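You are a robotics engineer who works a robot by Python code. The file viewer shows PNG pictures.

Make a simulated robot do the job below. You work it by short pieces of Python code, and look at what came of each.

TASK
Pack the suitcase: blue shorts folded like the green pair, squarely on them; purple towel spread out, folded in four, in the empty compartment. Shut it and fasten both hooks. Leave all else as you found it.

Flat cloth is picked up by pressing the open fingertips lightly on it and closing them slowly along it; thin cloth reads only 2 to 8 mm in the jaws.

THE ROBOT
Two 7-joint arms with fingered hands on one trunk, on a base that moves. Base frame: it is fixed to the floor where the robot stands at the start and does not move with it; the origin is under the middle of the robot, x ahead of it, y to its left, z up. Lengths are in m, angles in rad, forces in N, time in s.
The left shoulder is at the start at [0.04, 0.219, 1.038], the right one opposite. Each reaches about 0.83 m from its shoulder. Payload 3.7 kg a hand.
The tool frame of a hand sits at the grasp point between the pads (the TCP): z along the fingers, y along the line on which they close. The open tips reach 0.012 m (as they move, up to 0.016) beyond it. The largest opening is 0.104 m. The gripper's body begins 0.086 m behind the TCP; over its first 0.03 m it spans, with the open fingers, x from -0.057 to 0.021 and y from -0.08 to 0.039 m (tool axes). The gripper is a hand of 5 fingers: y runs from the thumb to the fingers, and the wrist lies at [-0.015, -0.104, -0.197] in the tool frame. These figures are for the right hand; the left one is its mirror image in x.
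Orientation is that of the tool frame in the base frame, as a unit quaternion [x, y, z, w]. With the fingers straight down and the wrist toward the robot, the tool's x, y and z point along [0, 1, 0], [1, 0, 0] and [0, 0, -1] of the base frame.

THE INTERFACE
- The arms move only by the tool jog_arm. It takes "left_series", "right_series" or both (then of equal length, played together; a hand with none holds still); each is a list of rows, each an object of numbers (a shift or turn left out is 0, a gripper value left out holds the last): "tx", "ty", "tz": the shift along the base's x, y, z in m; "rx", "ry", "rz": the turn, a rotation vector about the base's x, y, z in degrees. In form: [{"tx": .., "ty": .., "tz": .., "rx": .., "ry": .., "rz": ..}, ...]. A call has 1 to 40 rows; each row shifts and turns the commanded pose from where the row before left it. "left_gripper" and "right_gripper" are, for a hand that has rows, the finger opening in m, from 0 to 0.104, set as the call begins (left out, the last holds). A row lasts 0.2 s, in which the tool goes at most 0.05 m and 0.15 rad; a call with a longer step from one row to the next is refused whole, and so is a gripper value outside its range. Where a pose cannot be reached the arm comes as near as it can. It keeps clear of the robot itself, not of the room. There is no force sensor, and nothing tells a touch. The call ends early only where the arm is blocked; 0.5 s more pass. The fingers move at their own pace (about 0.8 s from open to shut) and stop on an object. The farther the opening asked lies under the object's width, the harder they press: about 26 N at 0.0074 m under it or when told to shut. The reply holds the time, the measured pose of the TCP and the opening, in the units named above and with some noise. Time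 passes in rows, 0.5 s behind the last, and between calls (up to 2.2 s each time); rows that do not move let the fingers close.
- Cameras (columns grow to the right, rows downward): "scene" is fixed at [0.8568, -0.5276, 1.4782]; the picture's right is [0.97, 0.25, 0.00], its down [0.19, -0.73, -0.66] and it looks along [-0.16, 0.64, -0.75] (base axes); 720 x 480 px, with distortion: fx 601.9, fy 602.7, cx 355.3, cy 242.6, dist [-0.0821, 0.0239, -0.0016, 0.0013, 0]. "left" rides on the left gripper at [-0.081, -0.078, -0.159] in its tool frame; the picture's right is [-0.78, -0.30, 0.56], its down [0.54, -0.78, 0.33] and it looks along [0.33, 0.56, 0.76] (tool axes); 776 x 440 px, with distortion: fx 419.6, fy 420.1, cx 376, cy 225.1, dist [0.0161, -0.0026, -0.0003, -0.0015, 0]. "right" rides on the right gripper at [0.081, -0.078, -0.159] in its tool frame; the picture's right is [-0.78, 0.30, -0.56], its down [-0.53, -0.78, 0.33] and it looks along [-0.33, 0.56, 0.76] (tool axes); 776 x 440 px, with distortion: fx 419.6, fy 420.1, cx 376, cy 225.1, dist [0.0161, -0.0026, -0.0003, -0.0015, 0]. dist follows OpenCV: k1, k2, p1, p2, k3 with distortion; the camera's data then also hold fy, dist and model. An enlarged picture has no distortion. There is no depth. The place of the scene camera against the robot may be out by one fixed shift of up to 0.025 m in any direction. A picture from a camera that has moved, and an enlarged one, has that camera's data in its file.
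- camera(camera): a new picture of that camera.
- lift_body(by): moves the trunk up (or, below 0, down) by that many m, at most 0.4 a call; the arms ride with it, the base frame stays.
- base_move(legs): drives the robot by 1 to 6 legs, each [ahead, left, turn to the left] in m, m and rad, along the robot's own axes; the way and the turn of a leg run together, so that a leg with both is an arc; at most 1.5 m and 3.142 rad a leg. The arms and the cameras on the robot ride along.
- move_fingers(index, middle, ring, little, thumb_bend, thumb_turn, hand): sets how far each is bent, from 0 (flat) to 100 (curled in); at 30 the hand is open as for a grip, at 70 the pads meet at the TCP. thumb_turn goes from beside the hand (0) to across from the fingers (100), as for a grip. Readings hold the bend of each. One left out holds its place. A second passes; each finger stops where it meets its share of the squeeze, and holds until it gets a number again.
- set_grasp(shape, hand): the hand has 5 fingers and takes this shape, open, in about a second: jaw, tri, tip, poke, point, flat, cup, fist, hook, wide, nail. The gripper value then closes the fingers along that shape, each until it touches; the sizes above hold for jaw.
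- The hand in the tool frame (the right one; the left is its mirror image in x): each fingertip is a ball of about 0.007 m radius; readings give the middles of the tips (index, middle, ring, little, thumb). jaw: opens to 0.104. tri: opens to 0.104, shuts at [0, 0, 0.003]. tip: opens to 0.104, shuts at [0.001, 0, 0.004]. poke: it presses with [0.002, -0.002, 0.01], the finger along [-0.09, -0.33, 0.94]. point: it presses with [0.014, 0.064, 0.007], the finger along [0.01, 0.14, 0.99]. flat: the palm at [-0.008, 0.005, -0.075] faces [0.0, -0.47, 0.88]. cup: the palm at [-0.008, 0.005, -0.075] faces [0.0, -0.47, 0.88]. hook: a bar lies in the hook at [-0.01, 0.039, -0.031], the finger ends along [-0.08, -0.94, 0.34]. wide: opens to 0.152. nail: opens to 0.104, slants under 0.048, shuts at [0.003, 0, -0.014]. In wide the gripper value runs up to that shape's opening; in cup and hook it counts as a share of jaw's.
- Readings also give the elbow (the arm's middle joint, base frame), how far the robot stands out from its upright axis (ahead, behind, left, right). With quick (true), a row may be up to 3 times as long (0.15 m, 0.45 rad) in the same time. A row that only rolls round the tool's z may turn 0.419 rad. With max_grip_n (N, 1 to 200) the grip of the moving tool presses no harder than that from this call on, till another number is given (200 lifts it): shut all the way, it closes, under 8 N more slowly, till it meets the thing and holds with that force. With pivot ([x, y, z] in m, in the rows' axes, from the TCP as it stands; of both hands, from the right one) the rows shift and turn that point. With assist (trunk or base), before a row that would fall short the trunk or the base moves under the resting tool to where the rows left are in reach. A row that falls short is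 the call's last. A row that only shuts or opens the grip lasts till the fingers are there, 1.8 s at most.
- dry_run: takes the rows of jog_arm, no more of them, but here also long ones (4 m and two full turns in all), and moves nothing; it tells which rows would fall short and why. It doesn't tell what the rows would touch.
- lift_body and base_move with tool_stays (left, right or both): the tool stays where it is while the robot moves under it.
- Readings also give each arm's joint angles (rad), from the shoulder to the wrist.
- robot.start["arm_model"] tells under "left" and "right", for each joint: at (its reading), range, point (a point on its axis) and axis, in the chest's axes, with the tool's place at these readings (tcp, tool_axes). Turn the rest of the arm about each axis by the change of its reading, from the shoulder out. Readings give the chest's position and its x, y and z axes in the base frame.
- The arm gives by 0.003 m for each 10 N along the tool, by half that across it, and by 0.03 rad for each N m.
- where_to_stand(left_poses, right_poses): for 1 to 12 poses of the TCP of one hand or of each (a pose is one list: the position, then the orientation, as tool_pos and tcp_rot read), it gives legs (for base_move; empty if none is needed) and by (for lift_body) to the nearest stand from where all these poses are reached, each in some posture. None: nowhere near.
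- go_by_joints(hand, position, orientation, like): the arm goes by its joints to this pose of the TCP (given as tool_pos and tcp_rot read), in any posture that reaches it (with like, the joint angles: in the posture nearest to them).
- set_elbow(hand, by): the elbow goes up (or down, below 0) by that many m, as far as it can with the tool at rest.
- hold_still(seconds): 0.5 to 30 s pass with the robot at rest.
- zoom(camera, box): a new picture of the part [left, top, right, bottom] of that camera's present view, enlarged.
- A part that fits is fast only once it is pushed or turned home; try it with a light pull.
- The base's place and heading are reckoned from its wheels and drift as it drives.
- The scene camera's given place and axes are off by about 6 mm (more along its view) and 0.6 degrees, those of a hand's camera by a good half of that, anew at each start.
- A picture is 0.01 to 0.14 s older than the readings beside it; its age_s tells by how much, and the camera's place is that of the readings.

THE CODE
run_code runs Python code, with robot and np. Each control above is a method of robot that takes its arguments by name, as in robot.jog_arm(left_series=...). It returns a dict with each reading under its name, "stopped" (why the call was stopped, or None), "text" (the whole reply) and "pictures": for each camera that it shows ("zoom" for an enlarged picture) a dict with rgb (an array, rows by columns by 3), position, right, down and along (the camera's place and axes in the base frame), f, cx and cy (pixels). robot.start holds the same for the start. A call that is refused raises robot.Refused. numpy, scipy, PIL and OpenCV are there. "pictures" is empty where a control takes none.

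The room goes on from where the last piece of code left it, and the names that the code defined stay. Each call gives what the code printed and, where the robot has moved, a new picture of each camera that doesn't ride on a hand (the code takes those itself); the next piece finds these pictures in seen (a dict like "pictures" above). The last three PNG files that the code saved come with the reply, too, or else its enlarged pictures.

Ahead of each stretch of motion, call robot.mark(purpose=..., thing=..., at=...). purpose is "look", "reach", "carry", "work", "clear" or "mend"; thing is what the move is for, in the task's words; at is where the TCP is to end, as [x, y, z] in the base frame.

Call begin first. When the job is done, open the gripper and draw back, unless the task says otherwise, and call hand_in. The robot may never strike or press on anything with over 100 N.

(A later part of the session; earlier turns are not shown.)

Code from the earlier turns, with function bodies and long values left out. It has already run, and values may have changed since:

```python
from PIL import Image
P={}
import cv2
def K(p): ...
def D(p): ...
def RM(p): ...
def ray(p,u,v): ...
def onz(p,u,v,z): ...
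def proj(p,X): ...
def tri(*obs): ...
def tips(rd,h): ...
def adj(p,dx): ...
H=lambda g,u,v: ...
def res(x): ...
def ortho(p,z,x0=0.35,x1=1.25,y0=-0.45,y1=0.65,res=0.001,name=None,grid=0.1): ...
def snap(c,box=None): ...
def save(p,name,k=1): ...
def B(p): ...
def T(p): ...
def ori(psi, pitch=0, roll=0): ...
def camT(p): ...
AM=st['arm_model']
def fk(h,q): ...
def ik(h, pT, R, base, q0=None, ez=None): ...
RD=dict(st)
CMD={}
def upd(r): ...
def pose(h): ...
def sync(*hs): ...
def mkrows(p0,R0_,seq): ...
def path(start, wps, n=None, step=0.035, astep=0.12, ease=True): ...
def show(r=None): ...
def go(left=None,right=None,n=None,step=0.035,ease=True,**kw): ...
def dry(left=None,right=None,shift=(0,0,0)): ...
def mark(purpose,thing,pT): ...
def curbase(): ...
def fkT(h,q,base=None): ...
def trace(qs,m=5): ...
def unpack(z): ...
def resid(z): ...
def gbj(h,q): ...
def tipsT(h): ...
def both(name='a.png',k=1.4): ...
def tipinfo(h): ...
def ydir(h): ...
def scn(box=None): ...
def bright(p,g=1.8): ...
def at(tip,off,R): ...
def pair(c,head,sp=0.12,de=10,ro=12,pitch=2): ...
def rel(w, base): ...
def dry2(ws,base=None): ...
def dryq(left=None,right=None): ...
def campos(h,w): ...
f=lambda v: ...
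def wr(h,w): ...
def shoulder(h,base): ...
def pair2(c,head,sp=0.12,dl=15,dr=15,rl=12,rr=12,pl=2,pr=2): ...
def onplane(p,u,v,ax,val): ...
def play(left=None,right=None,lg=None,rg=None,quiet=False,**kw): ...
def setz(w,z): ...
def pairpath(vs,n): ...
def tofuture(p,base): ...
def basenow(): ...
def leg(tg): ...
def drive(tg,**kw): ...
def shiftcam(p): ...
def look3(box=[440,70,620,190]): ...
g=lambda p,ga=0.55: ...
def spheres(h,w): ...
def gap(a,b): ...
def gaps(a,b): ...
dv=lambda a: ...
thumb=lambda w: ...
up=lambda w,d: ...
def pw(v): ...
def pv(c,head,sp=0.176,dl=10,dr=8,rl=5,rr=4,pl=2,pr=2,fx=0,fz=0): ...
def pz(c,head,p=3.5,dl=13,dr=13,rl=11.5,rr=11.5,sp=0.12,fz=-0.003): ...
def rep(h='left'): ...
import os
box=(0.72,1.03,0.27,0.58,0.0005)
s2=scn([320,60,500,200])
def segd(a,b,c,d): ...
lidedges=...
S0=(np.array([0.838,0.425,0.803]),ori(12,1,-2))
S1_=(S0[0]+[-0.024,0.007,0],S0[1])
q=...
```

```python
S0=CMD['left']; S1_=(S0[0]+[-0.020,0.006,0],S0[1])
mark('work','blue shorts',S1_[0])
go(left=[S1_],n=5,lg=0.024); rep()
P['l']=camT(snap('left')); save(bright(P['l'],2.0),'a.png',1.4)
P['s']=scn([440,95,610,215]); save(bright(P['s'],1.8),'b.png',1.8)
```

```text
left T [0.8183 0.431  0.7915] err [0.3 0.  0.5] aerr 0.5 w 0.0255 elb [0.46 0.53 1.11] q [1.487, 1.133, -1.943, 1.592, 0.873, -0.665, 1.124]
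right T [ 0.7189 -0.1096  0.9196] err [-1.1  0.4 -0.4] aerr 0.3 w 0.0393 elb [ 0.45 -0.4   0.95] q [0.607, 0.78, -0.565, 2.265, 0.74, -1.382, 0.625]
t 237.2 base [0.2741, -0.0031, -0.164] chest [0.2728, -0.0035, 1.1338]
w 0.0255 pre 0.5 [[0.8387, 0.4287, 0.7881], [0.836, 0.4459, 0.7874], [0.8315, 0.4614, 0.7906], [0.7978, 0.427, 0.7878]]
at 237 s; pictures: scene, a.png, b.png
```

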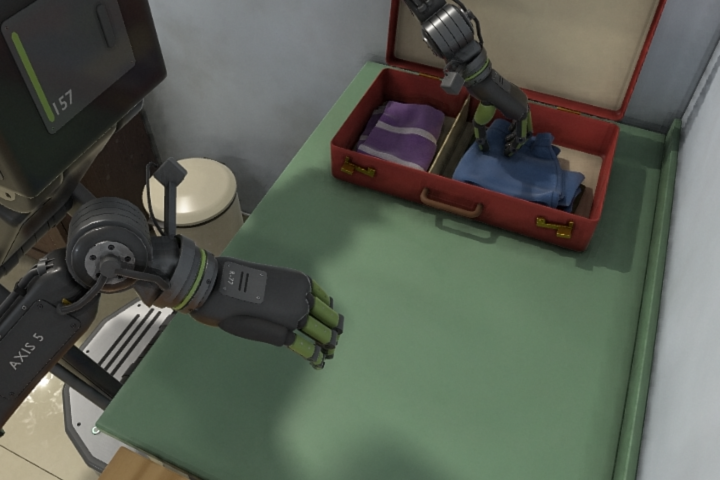

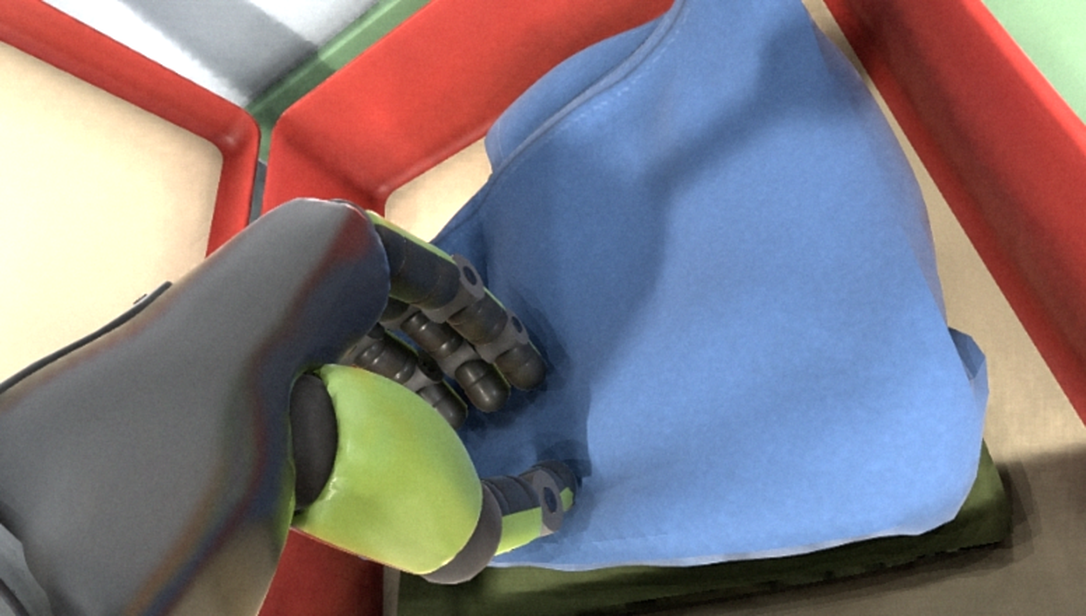

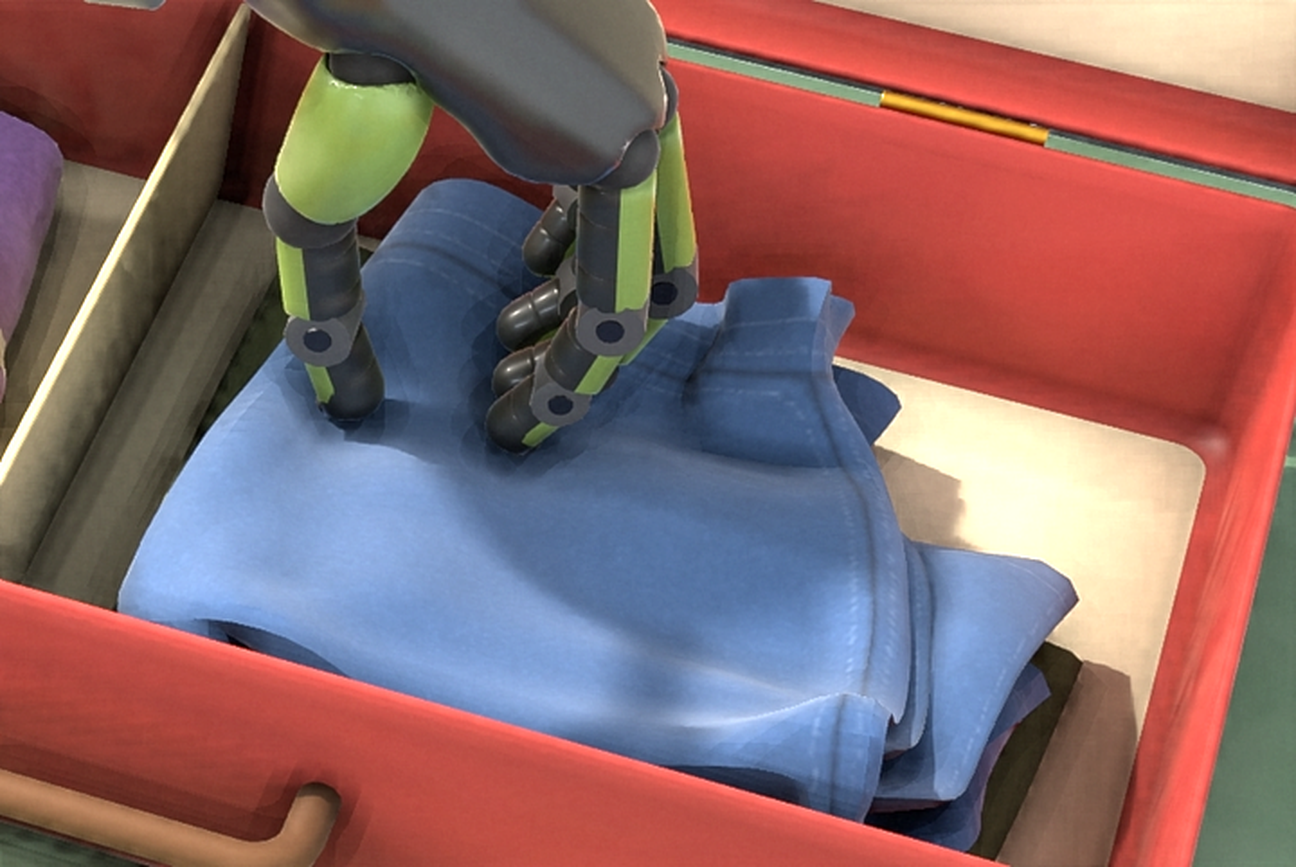

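```python
U=(np.array([0.79,0.42,0.93]),ori(10,8,0))
mark('clear','blue shorts',U[0])
go(left=[up(S1_,0.05),U],n=6,lg=0.04)
pl=camT(snap('left')); pl=dict(pl,rgb=bright(pl,1.8))
ps=scn([440,100,620,230]); ps=dict(ps,rgb=bright(ps,1.8))
save(np.hstack([ortho(shiftcam(pl),0.778,*box,grid=0.05),ortho(ps,0.778,*box,grid=0.05)]),'a.png',1.2)
save(np.vstack([P['y0']['rgb'],P['y1']['rgb']]),'b.png',1.3)
save(bright(scn([320,60,630,250]),1.5),'c.png',2)
```

```text
left T [0.7893 0.4205 0.9305] err [-0.7  0.5  0.5] aerr 0.5 w 0.0405 elb [0.4  0.56 1.14] q [1.737, 1.337, -1.836, 1.936, 0.911, -0.944, 1.021]
right T [ 0.719  -0.1096  0.9195] err [-1.   0.4 -0.5] aerr 0.3 w 0.0393 elb [ 0.45 -0.4   0.95] q [0.607, 0.78, -0.565, 2.264, 0.74, -1.381, 0.623]
t 238.8 base [0.2741, -0.003, -0.164] chest [0.2722, -0.0034, 1.134]
at 239 s; pictures: scene, a.png, b.png, c.png
```

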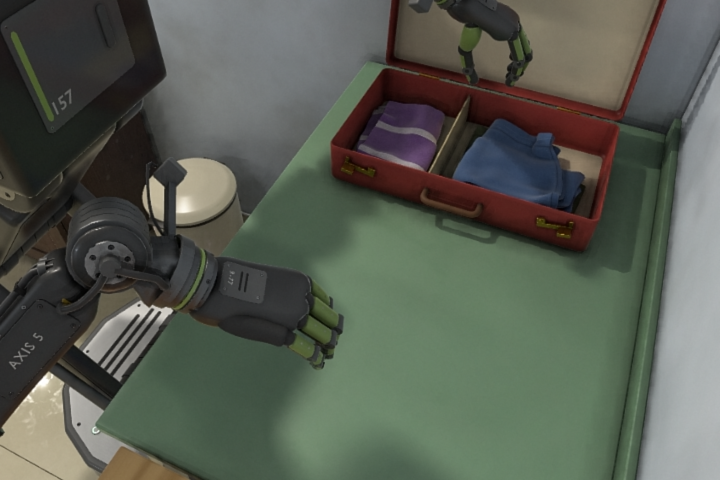

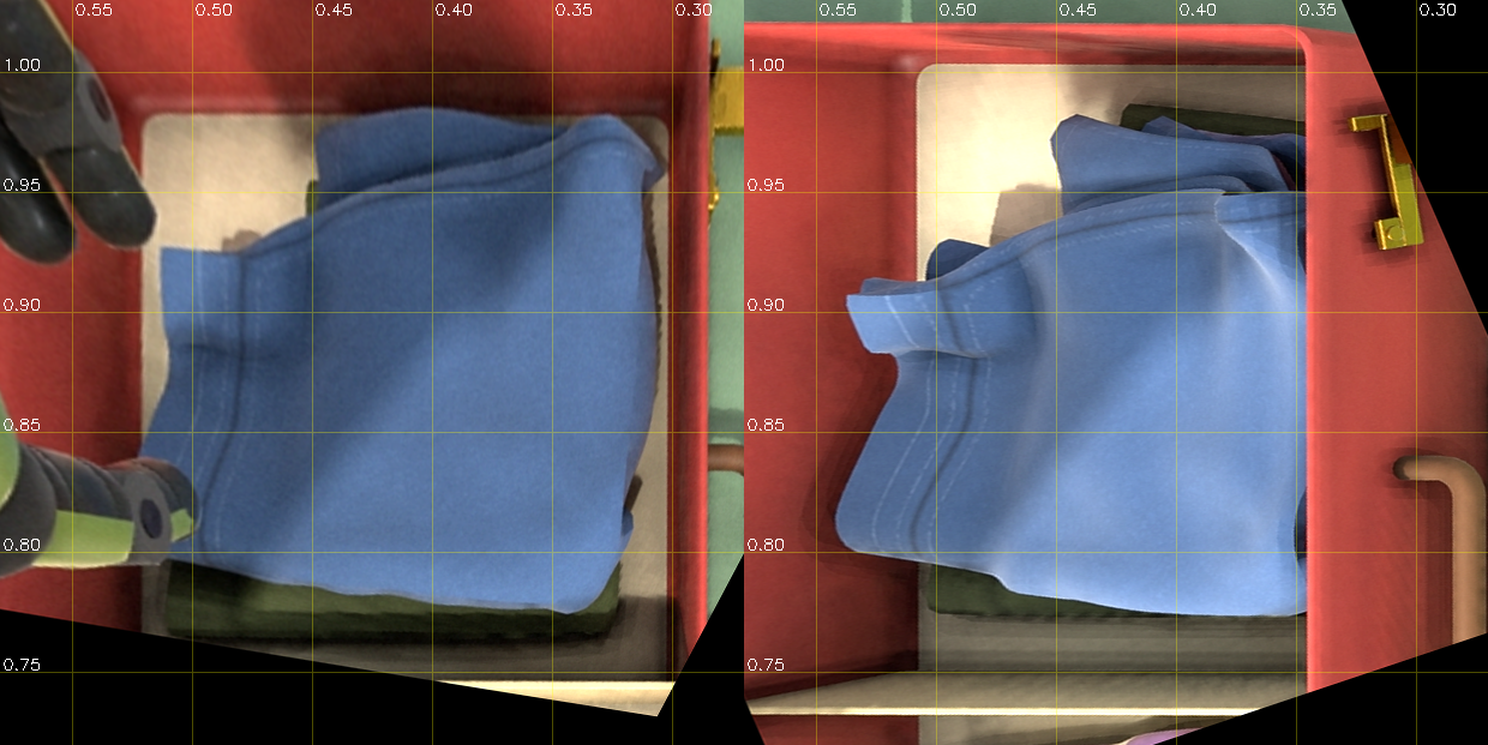

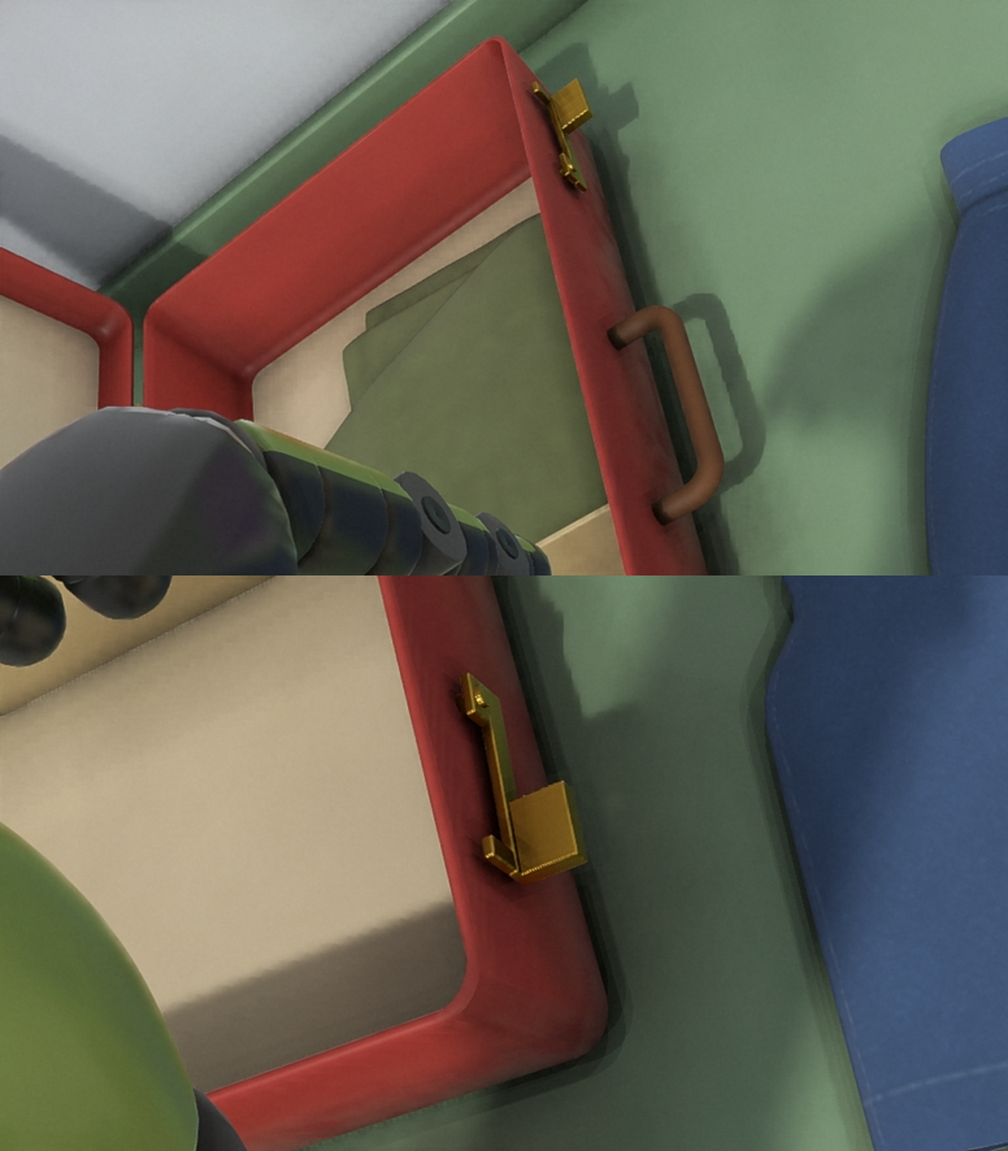

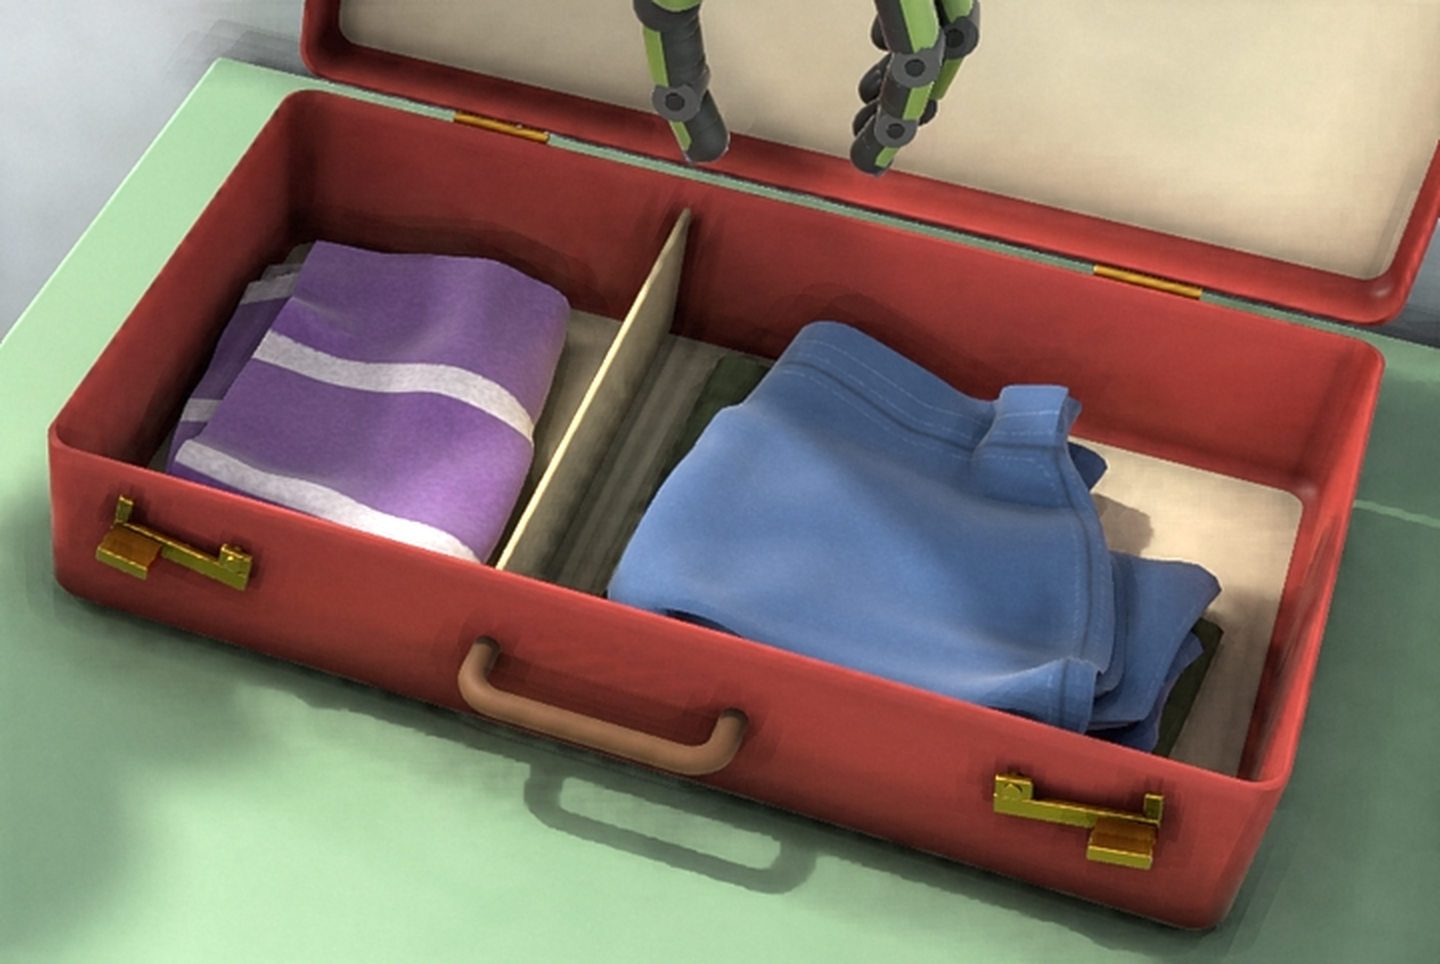

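```python
print(len(os.listdir('pics')), sorted(os.listdir('pics'))[:10])
ims=[P[k_]['rgb'][:440] for k_ in ('l1','l2','r2','r3','left','right')]
ims=[np.pad(i,((0,0),(0,776-i.shape[1]),(0,0))) for i in ims]
save(np.vstack([np.hstack(ims[0:2]),np.hstack(ims[2:4]),np.hstack(ims[4:6])]),'a.png',1)
save(bright(camT(snap('right')),1.8),'b.png',1.2)
for n in ('zt','zt2','pA','pB','zr_','ps_'):
    v=globals()[n]
    print(n,type(v), (np.round(v['position'],3),round(v['f'])) if isinstance(v,dict) else '')
```

```text
738 ['000_left.json', '000_left.png', '000_right.json', '000_right.png', '000_scene.json', '000_scene.png', '001_scene.json', '001_scene.png', '002_scene.json', '002_scene.png']
zt <class 'dict'> (array([ 0.918, -0.403,  1.471]), 1789)
zt2 <class 'dict'> (array([ 0.918, -0.403,  1.471]), 2679)
pA <class 'numpy.ndarray'> 
pB <class 'numpy.ndarray'> 
zr_ <class 'dict'> (array([ 0.727, -0.23 ,  1.067]), 2180)
ps_ <class 'dict'> (array([ 0.918, -0.403,  1.471]), 2347)
at 239 s; pictures: a.png, b.png
```

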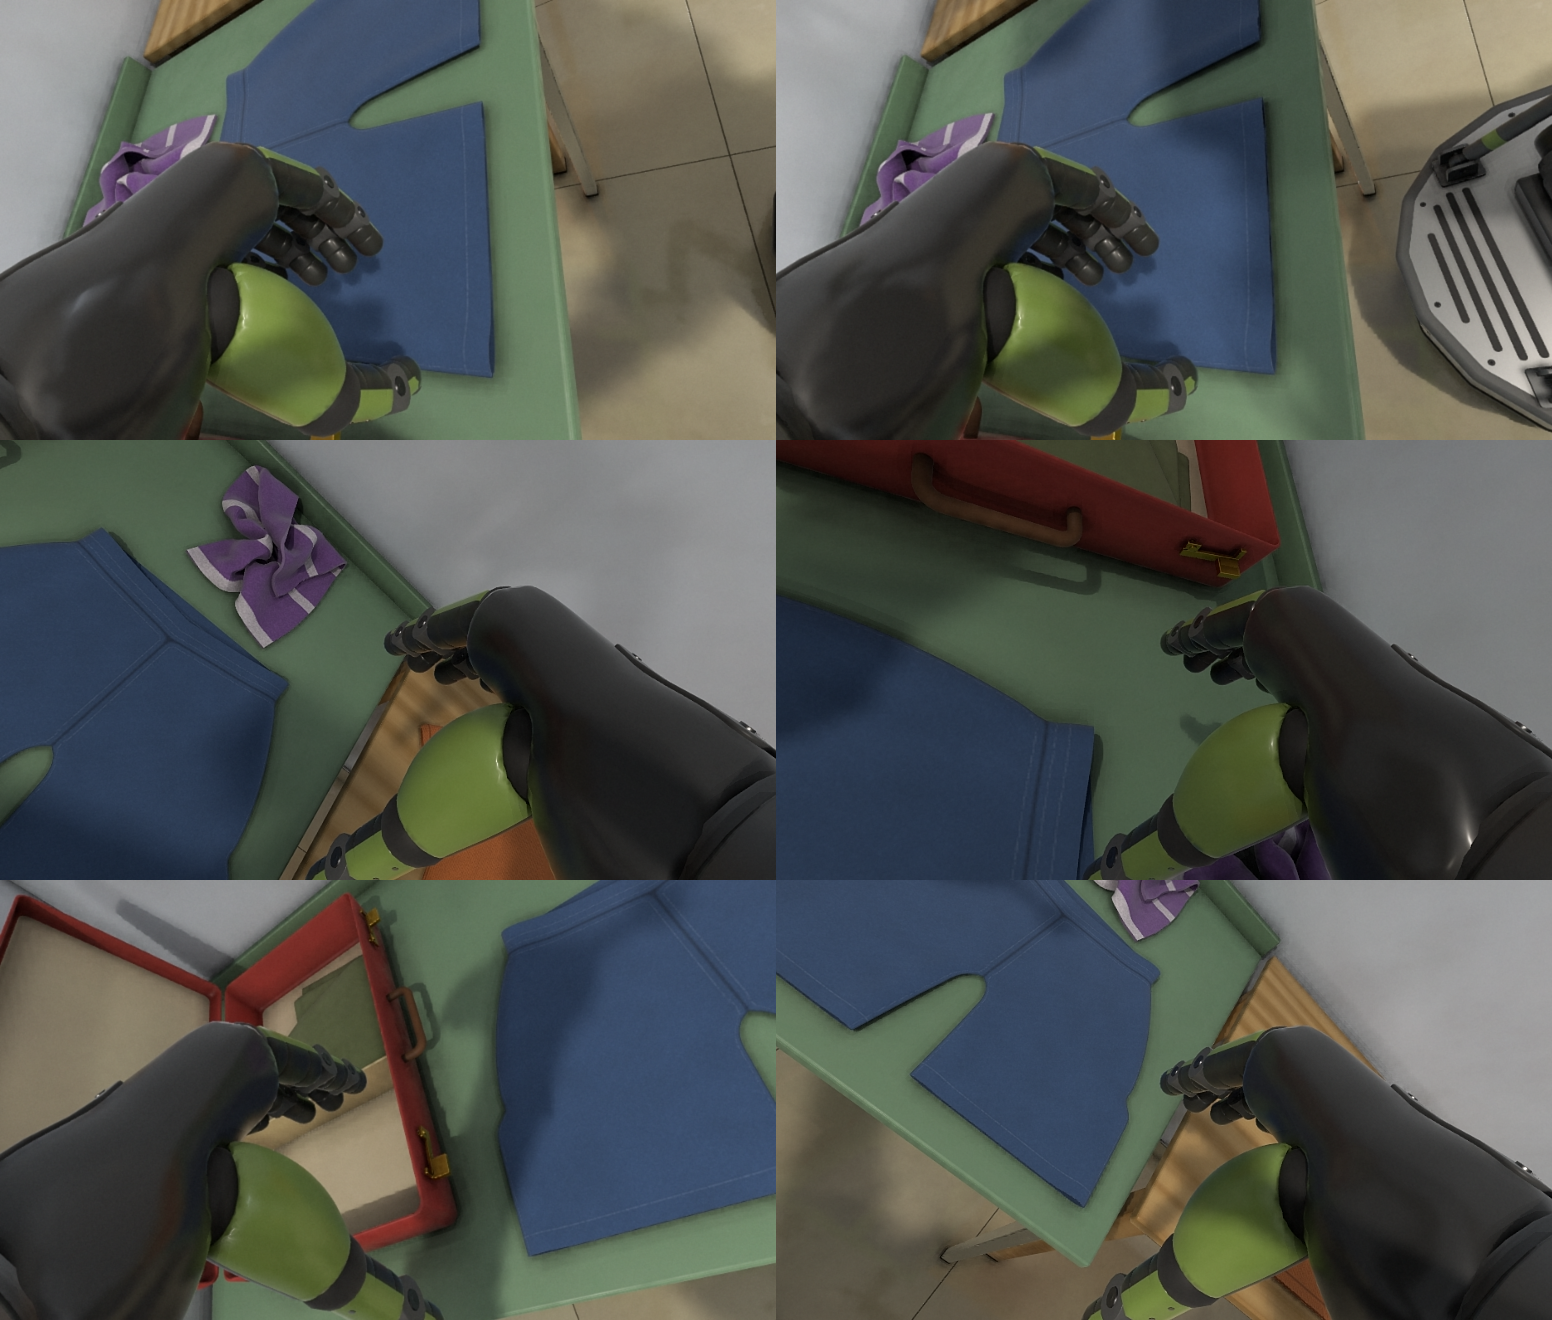

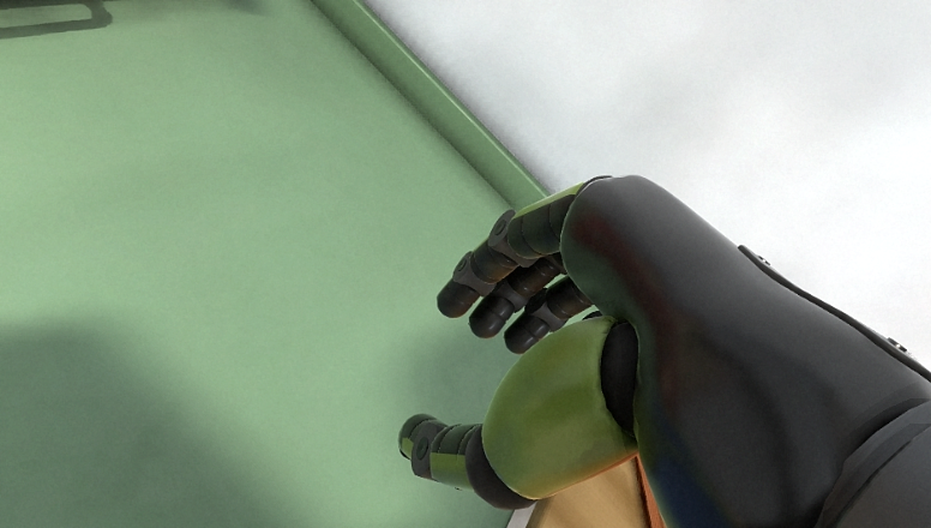

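```python
import json,glob
js=sorted(glob.glob('pics/*.json')); print(json.load(open(js[0])))
cands=[]
for f in js:
    d_=json.load(open(f))
    if 'position' not in d_: continue
    p=dict(d_); 
    for k_ in('position','right','down','along'): p[k_]=np.array(p[k_])
    p=camT(p); X=np.array([0.79,0.61,1.085]); Y=(X-p['position'])@RM(p).T
    if Y[2]<0.05: continue
    u_=Y[0]/Y[2]*p['f']+p['cx']; v_=Y[1]/Y[2]*p['f']+p['cy']
    if 0<u_<776 and 0<v_<440: cands.append((f,p,u_,v_,Y[2]))
print([(c_[0],round(c_[2]),round(c_[3]),round(c_[4],2),round(c_[1]['f'])) for c_ in cands])
```

```text
{'position': [0.4954, 0.0718, 1.141], 'right': [-0.2965, -0.7759, -0.5568], 'down': [-0.7761, 0.5355, -0.333], 'along': [0.5565, 0.3334, -0.761], 'f': 419.6, 'cx': 376.0, 'cy': 225.1, 'fy': 420.1, 'dist': [0.0161, -0.0026, -0.0003, -0.0015, 0], 'model': 'radial', 'age_s': 0.081}
[('pics/147_left.json', 174, 161, np.float64(0.55), 420), ('pics/153_left.json', 225, 155, np.float64(0.34), 420), ('pics/154_right.json', 329, 12, np.float64(0.33), 420), ('pics/161_left.json', 81, 14, np.float64(0.25), 420), ('pics/191_left.json', 103, 37, np.float64(0.26), 420)]
at 239 s; pictures: none, as the robot has not moved
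```

```python
ims=[]
for f,p,u_,v_,z_ in cands[:4]:
    im=np.array(Image.open(f.replace('.json','.png')).convert('RGB')); p['rgb']=im
    ims.append(bright(p,1.8))
save(np.vstack([np.hstack(ims[0:2]),np.hstack(ims[2:4])]),'a.png',1.1)
```

```text
at 239 s; pictures: a.png
```

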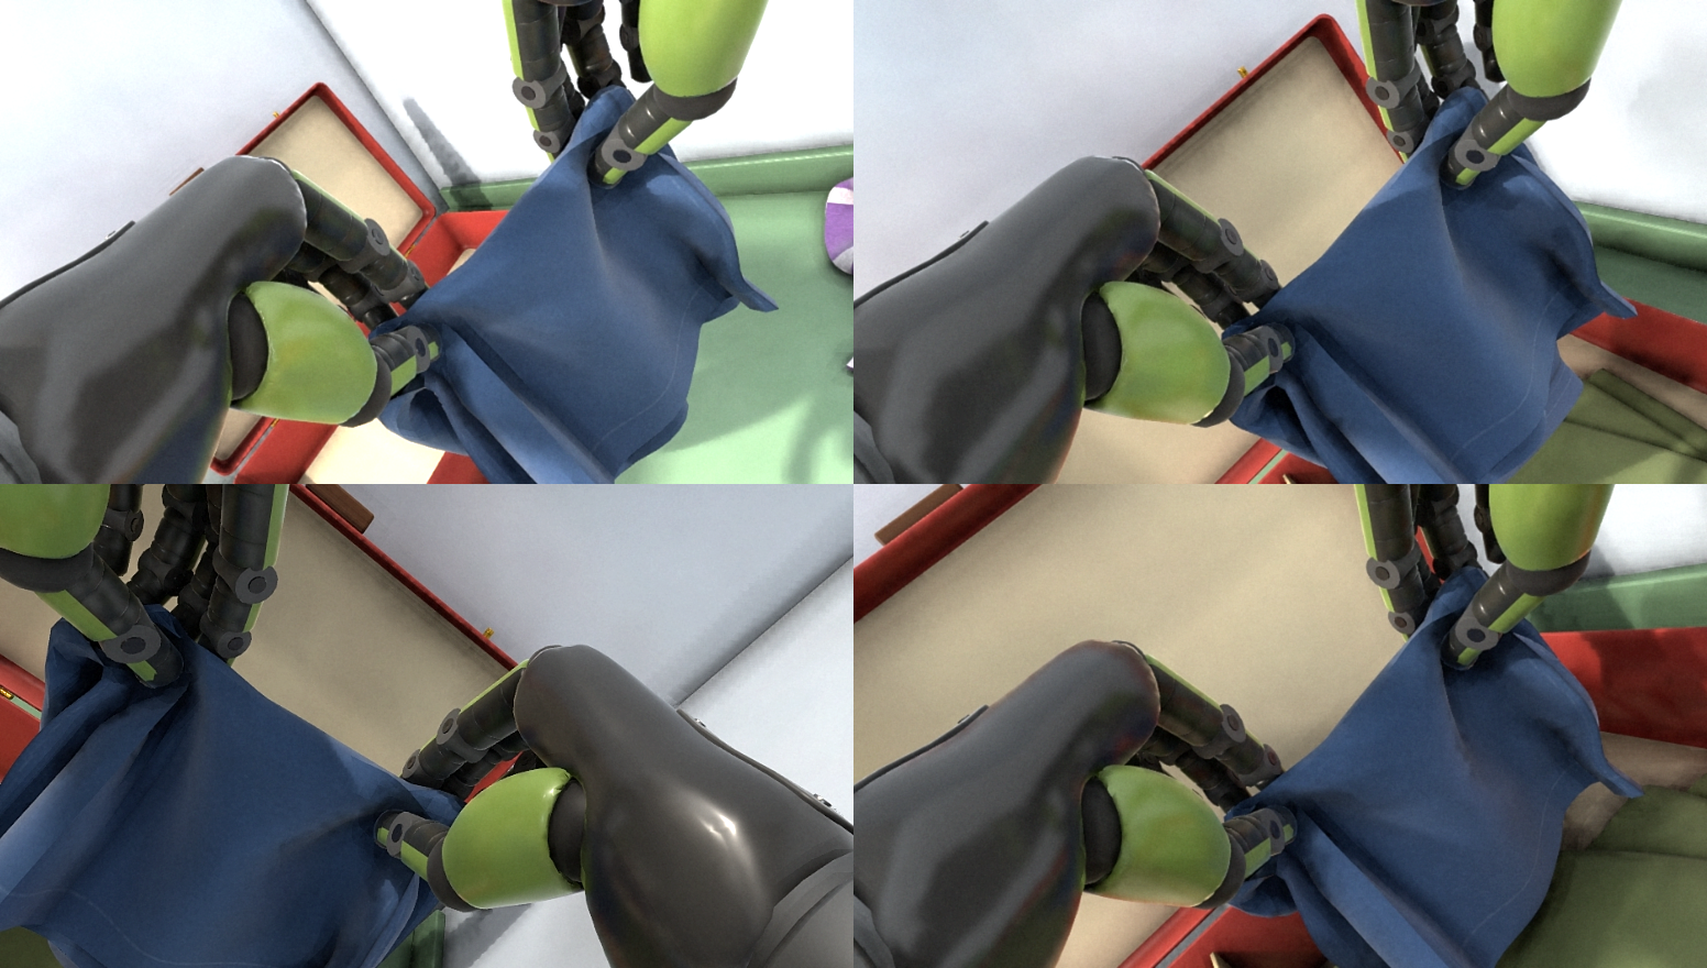

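```python
C_={c_[0][5:8]:c_[1] for c_ in cands}
for k_ in C_: 
    if 'rgb' not in C_[k_]: C_[k_]['rgb']=np.array(Image.open([c_[0] for c_ in cands if c_[0][5:8]==k_][0].replace('.json','.png')).convert('RGB'))
    print(k_,C_[k_]['position'].round(3))
def crop(p,u0,v0,w=120,h=80,k=6): 
    return cv2.resize(bright(p,2.2)[v0:v0+h,u0:u0+w],None,fx=k,fy=k,interpolation=cv2.INTER_CUBIC)
save(np.vstack([np.hstack([crop(C_['147'],130,125),crop(C_['154'],250,0)]),np.hstack([crop(C_['161'],0,0),crop(C_['191'],20,0)])]),'a.png',1)
```

```text
147 [0.657 0.01  1.135]
153 [0.801 0.248 1.135]
154 [0.86  0.251 1.12 ]
161 [0.804 0.301 0.973]
191 [0.803 0.294 0.987]
at 239 s; pictures: a.png
```

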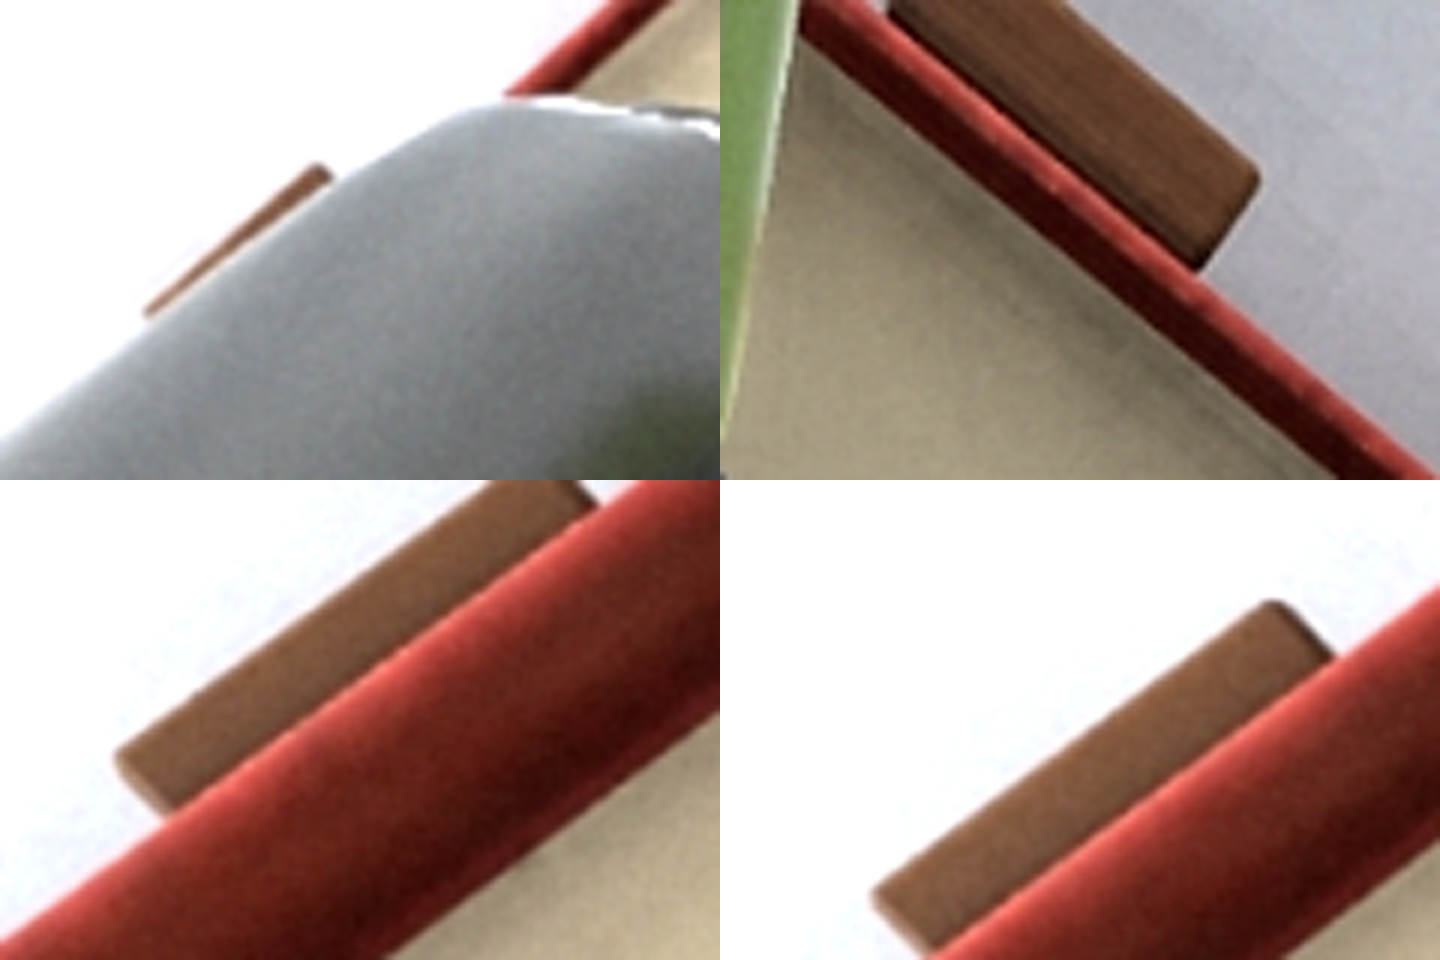

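```python
far154=(C_['154'],250+(1262-720)/6,172/6); far191=(C_['191'],20+(1275-720)/6,(597-480)/6); near191=(C_['191'],20+(868-720)/6,(895-480)/6)
far147=(C_['147'],130+318/6,125+162/6); near147=(C_['147'],130+143/6,125+312/6); near161=(C_['161'],112/6,(758-480)/6)
print('far',tri(far154,far191)); print('far w 147',tri(far154,far191,far147)); print('near',tri(near191,near161,near147))
F=tri(far154,far191)[0]
print('near on v',onplane(*near191,1,F[1]).round(3),onplane(*near161,1,F[1]).round(3))
# rim line: intersect planes from 154 and 191
def plane(p,a,b):
    o,d1=ray(p,*a);_,d2=ray(p,*b); n=np.cross(d1,d2); return n/np.linalg.norm(n),o
n1,o1=plane(C_['154'],(250+(870-720)/6,0),(250+(1438-720)/6,450/6)); n2,o2=plane(C_['191'],(20+(935-720)/6,79.5),(20+(1438-720)/6,(585-480)/6))
for uu in (0.76,0.82):
    A=np.array([n1[1:],n2[1:]]); b_=np.array([n1@o1-n1[0]*uu,n2@o2-n2[0]*uu]); print('rim',uu,np.linalg.solve(A,b_).round(4))
print('tab base far',onplane(C_['154'],250+(1198-720)/6,268/6,1,F[1]-0.004).round(3))
print('peg',tri((C_['153'],(1242-854)/1.1,70/1.1),(C_['154'],490/1.1,(631-484)/1.1)))
print('corner',tri((C_['153'],(1325-854)/1.1,13/1.1),(C_['147'],320/1.1,82/1.1)))
s3=scn([380,40,650,150]); save(bright(s3,1.6),'a.png',2)
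```

```text
far (array([0.8045, 0.5976, 1.0825]), [0.0025, 0.0025])
far w 147 (array([0.8045, 0.5997, 1.0837]), [0.003, 0.0025, 0.0019])
near (array([0.755 , 0.5997, 1.0849]), [0.0009, 0.0011, 0.0019])
near on v [0.755 0.598 1.084] [0.755 0.598 1.083]
rim 0.76 [0.5762 1.0704]
rim 0.82 [0.5806 1.0711]
tab base far [0.807 0.594 1.068]
peg (array([0.9246, 0.6193, 1.0709]), [0.0023, 0.0023])
corner (array([1.    , 0.5951, 1.0686]), [0.002, 0.002])
at 239 s; pictures: a.png
```

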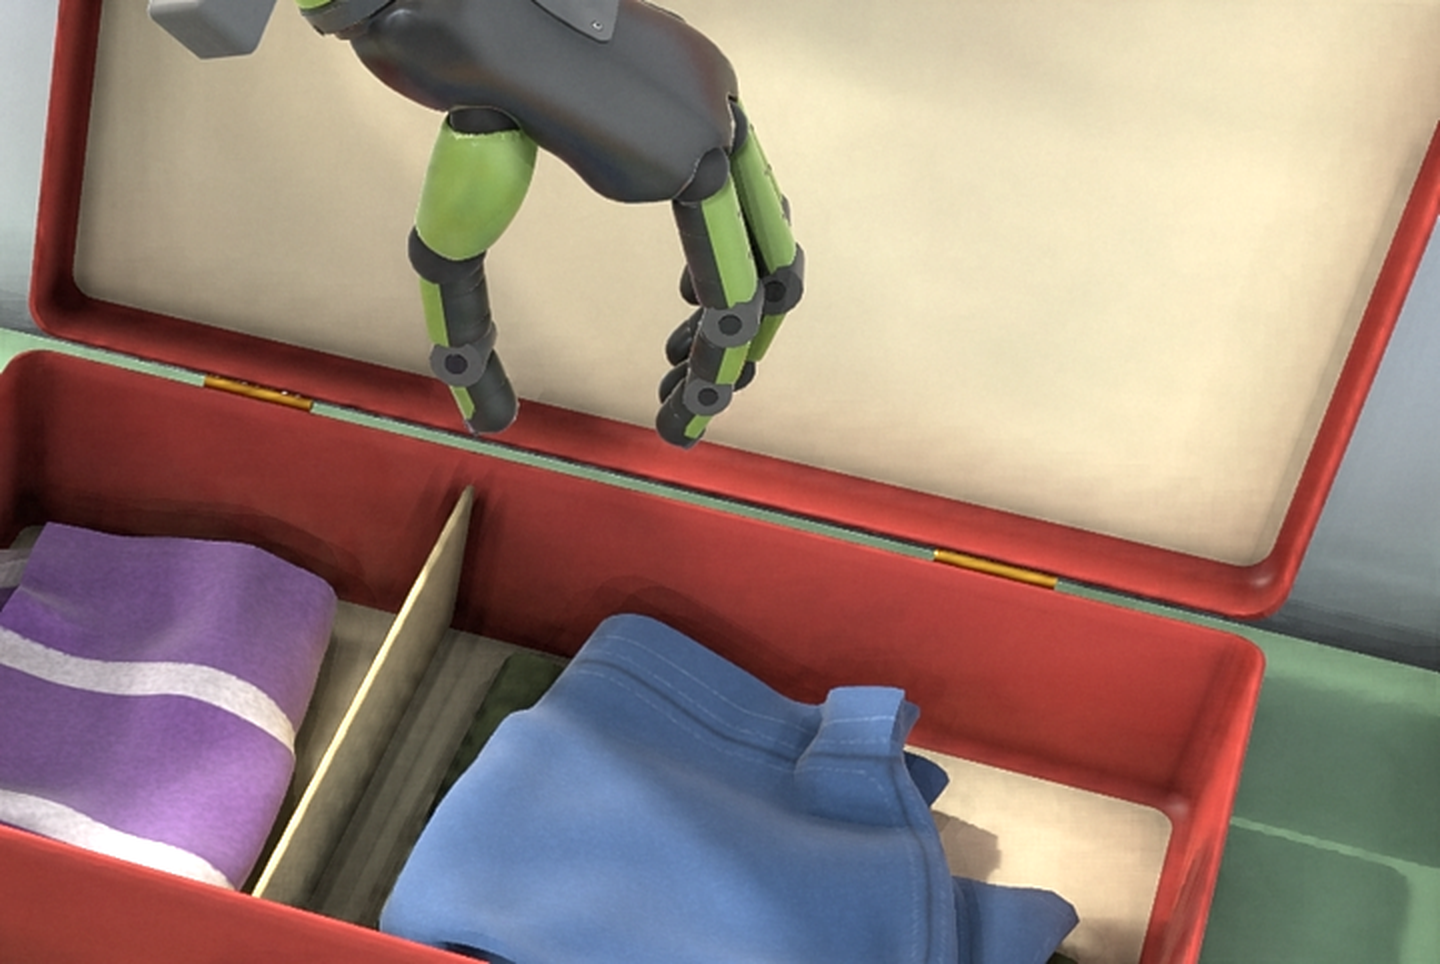

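```python
n1,o1=plane(C_['147'],(305/1.1,0),(436/1.1,183/1.1)); n2,o2=plane(C_['154'],(852/1.1,(555-484)/1.1),(682/1.1,(704-484)/1.1))
for zz in (0.85,1.1):
    A=np.array([n1[:2],n2[:2]]); b_=np.array([n1@o1-n1[2]*zz,n2@o2-n2[2]*zz]); print('room corner',zz,np.linalg.solve(A,b_).round(3))
# hinge from the scene picture
for uv in ((205,381),(312,407),(935,555),(1057,584)): print('hinge',onz(s3,uv[0]/2,uv[1]/2,0.823).round(4))
# lid side edges (outer rim line) on planes u=const
for uv in ((58,0),(32,300)): print('near edge',onplane(s3,uv[0]/2,uv[1]/2,0,0.569).round(3))
for uv in ((1438,235),(1290,600)): print('far edge',onplane(s3,uv[0]/2,uv[1]/2,0,1.015).round(3))
print(AM['left']['range'])
pl=camT(snap('left')); save(bright(pl,1.6),'a.png',1.4)
```

```text
room corner 0.85 [1.13  0.694]
room corner 1.1 [1.112 0.67 ]
hinge [0.6395 0.552  0.823 ]
hinge [0.6803 0.552  0.823 ]
hinge [0.9032 0.5535 0.823 ]
hinge [0.9442 0.5538 0.823 ]
near edge [0.569 0.57  0.944]
near edge [0.569 0.558 0.835]
far edge [1.015 0.566 0.964]
far edge [1.015 0.549 0.841]
[[-1.15192, 2.96706], [-0.40143, 2.56563], [-2.56563, 2.56563], [0.03491, 2.51327], [-2.86234, 2.86234], [-2.00713, 2.00713], [-3.00197, 3.00197]]
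at 239 s; pictures: a.png
```

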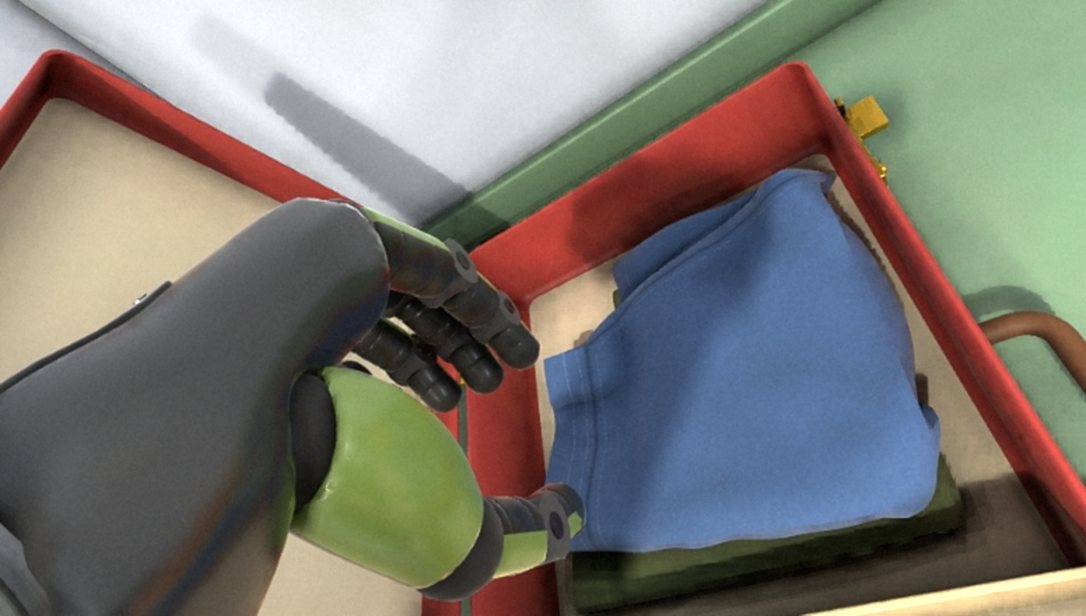

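```python
k=1.4; pl_=shiftcam(pl)
for uu in (1.10,1.12,1.14):
    print('corner line',uu,onplane(pl_,25/k,0,0,uu).round(3),onplane(pl_,130/k,80/k,0,uu).round(3),onplane(pl_,425/k,222/k,0,uu).round(3))
for uv in ((50,48),(62,50),(200,122),(330,195),(48,97),(300,203),(0,118),(0,165)): print(uv,onplane(pl_,uv[0]/k,uv[1]/k,0,1.013).round(3))
print('rail top/wall',onz(pl_,425/k,222/k,0.78).round(3),onz(pl_,770/k,0,0.78).round(3))
s4=scn([600,0,720,200]); save(bright(s4,1.5),'a.png',1.5)
s5=scn([260,0,460,200]); save(bright(s5,1.5),'b.png',1.5)
```

```text
corner line 1.1 [1.1   0.653 1.097] [1.1   0.659 1.034] [1.1   0.603 0.808]
corner line 1.12 [1.12  0.669 1.098] [1.12  0.676 1.032] [1.12  0.617 0.795]
corner line 1.14 [1.14  0.686 1.099] [1.14  0.693 1.03 ] [1.14  0.631 0.781]
(50, 48) [1.013 0.598 1.075]
(62, 50) [1.013 0.594 1.071]
(200, 122) [1.013 0.582 1.007]
(330, 195) [1.013 0.571 0.926]
(48, 97) [1.013 0.628 1.065]
(300, 203) [1.013 0.592 0.934]
(0, 118) [1.013 0.66  1.075]
(0, 165) [1.013 0.696 1.062]
rail top/wall [1.142 0.632 0.78 ] [1.135 0.283 0.78 ]
at 239 s; pictures: a.png, b.png
```

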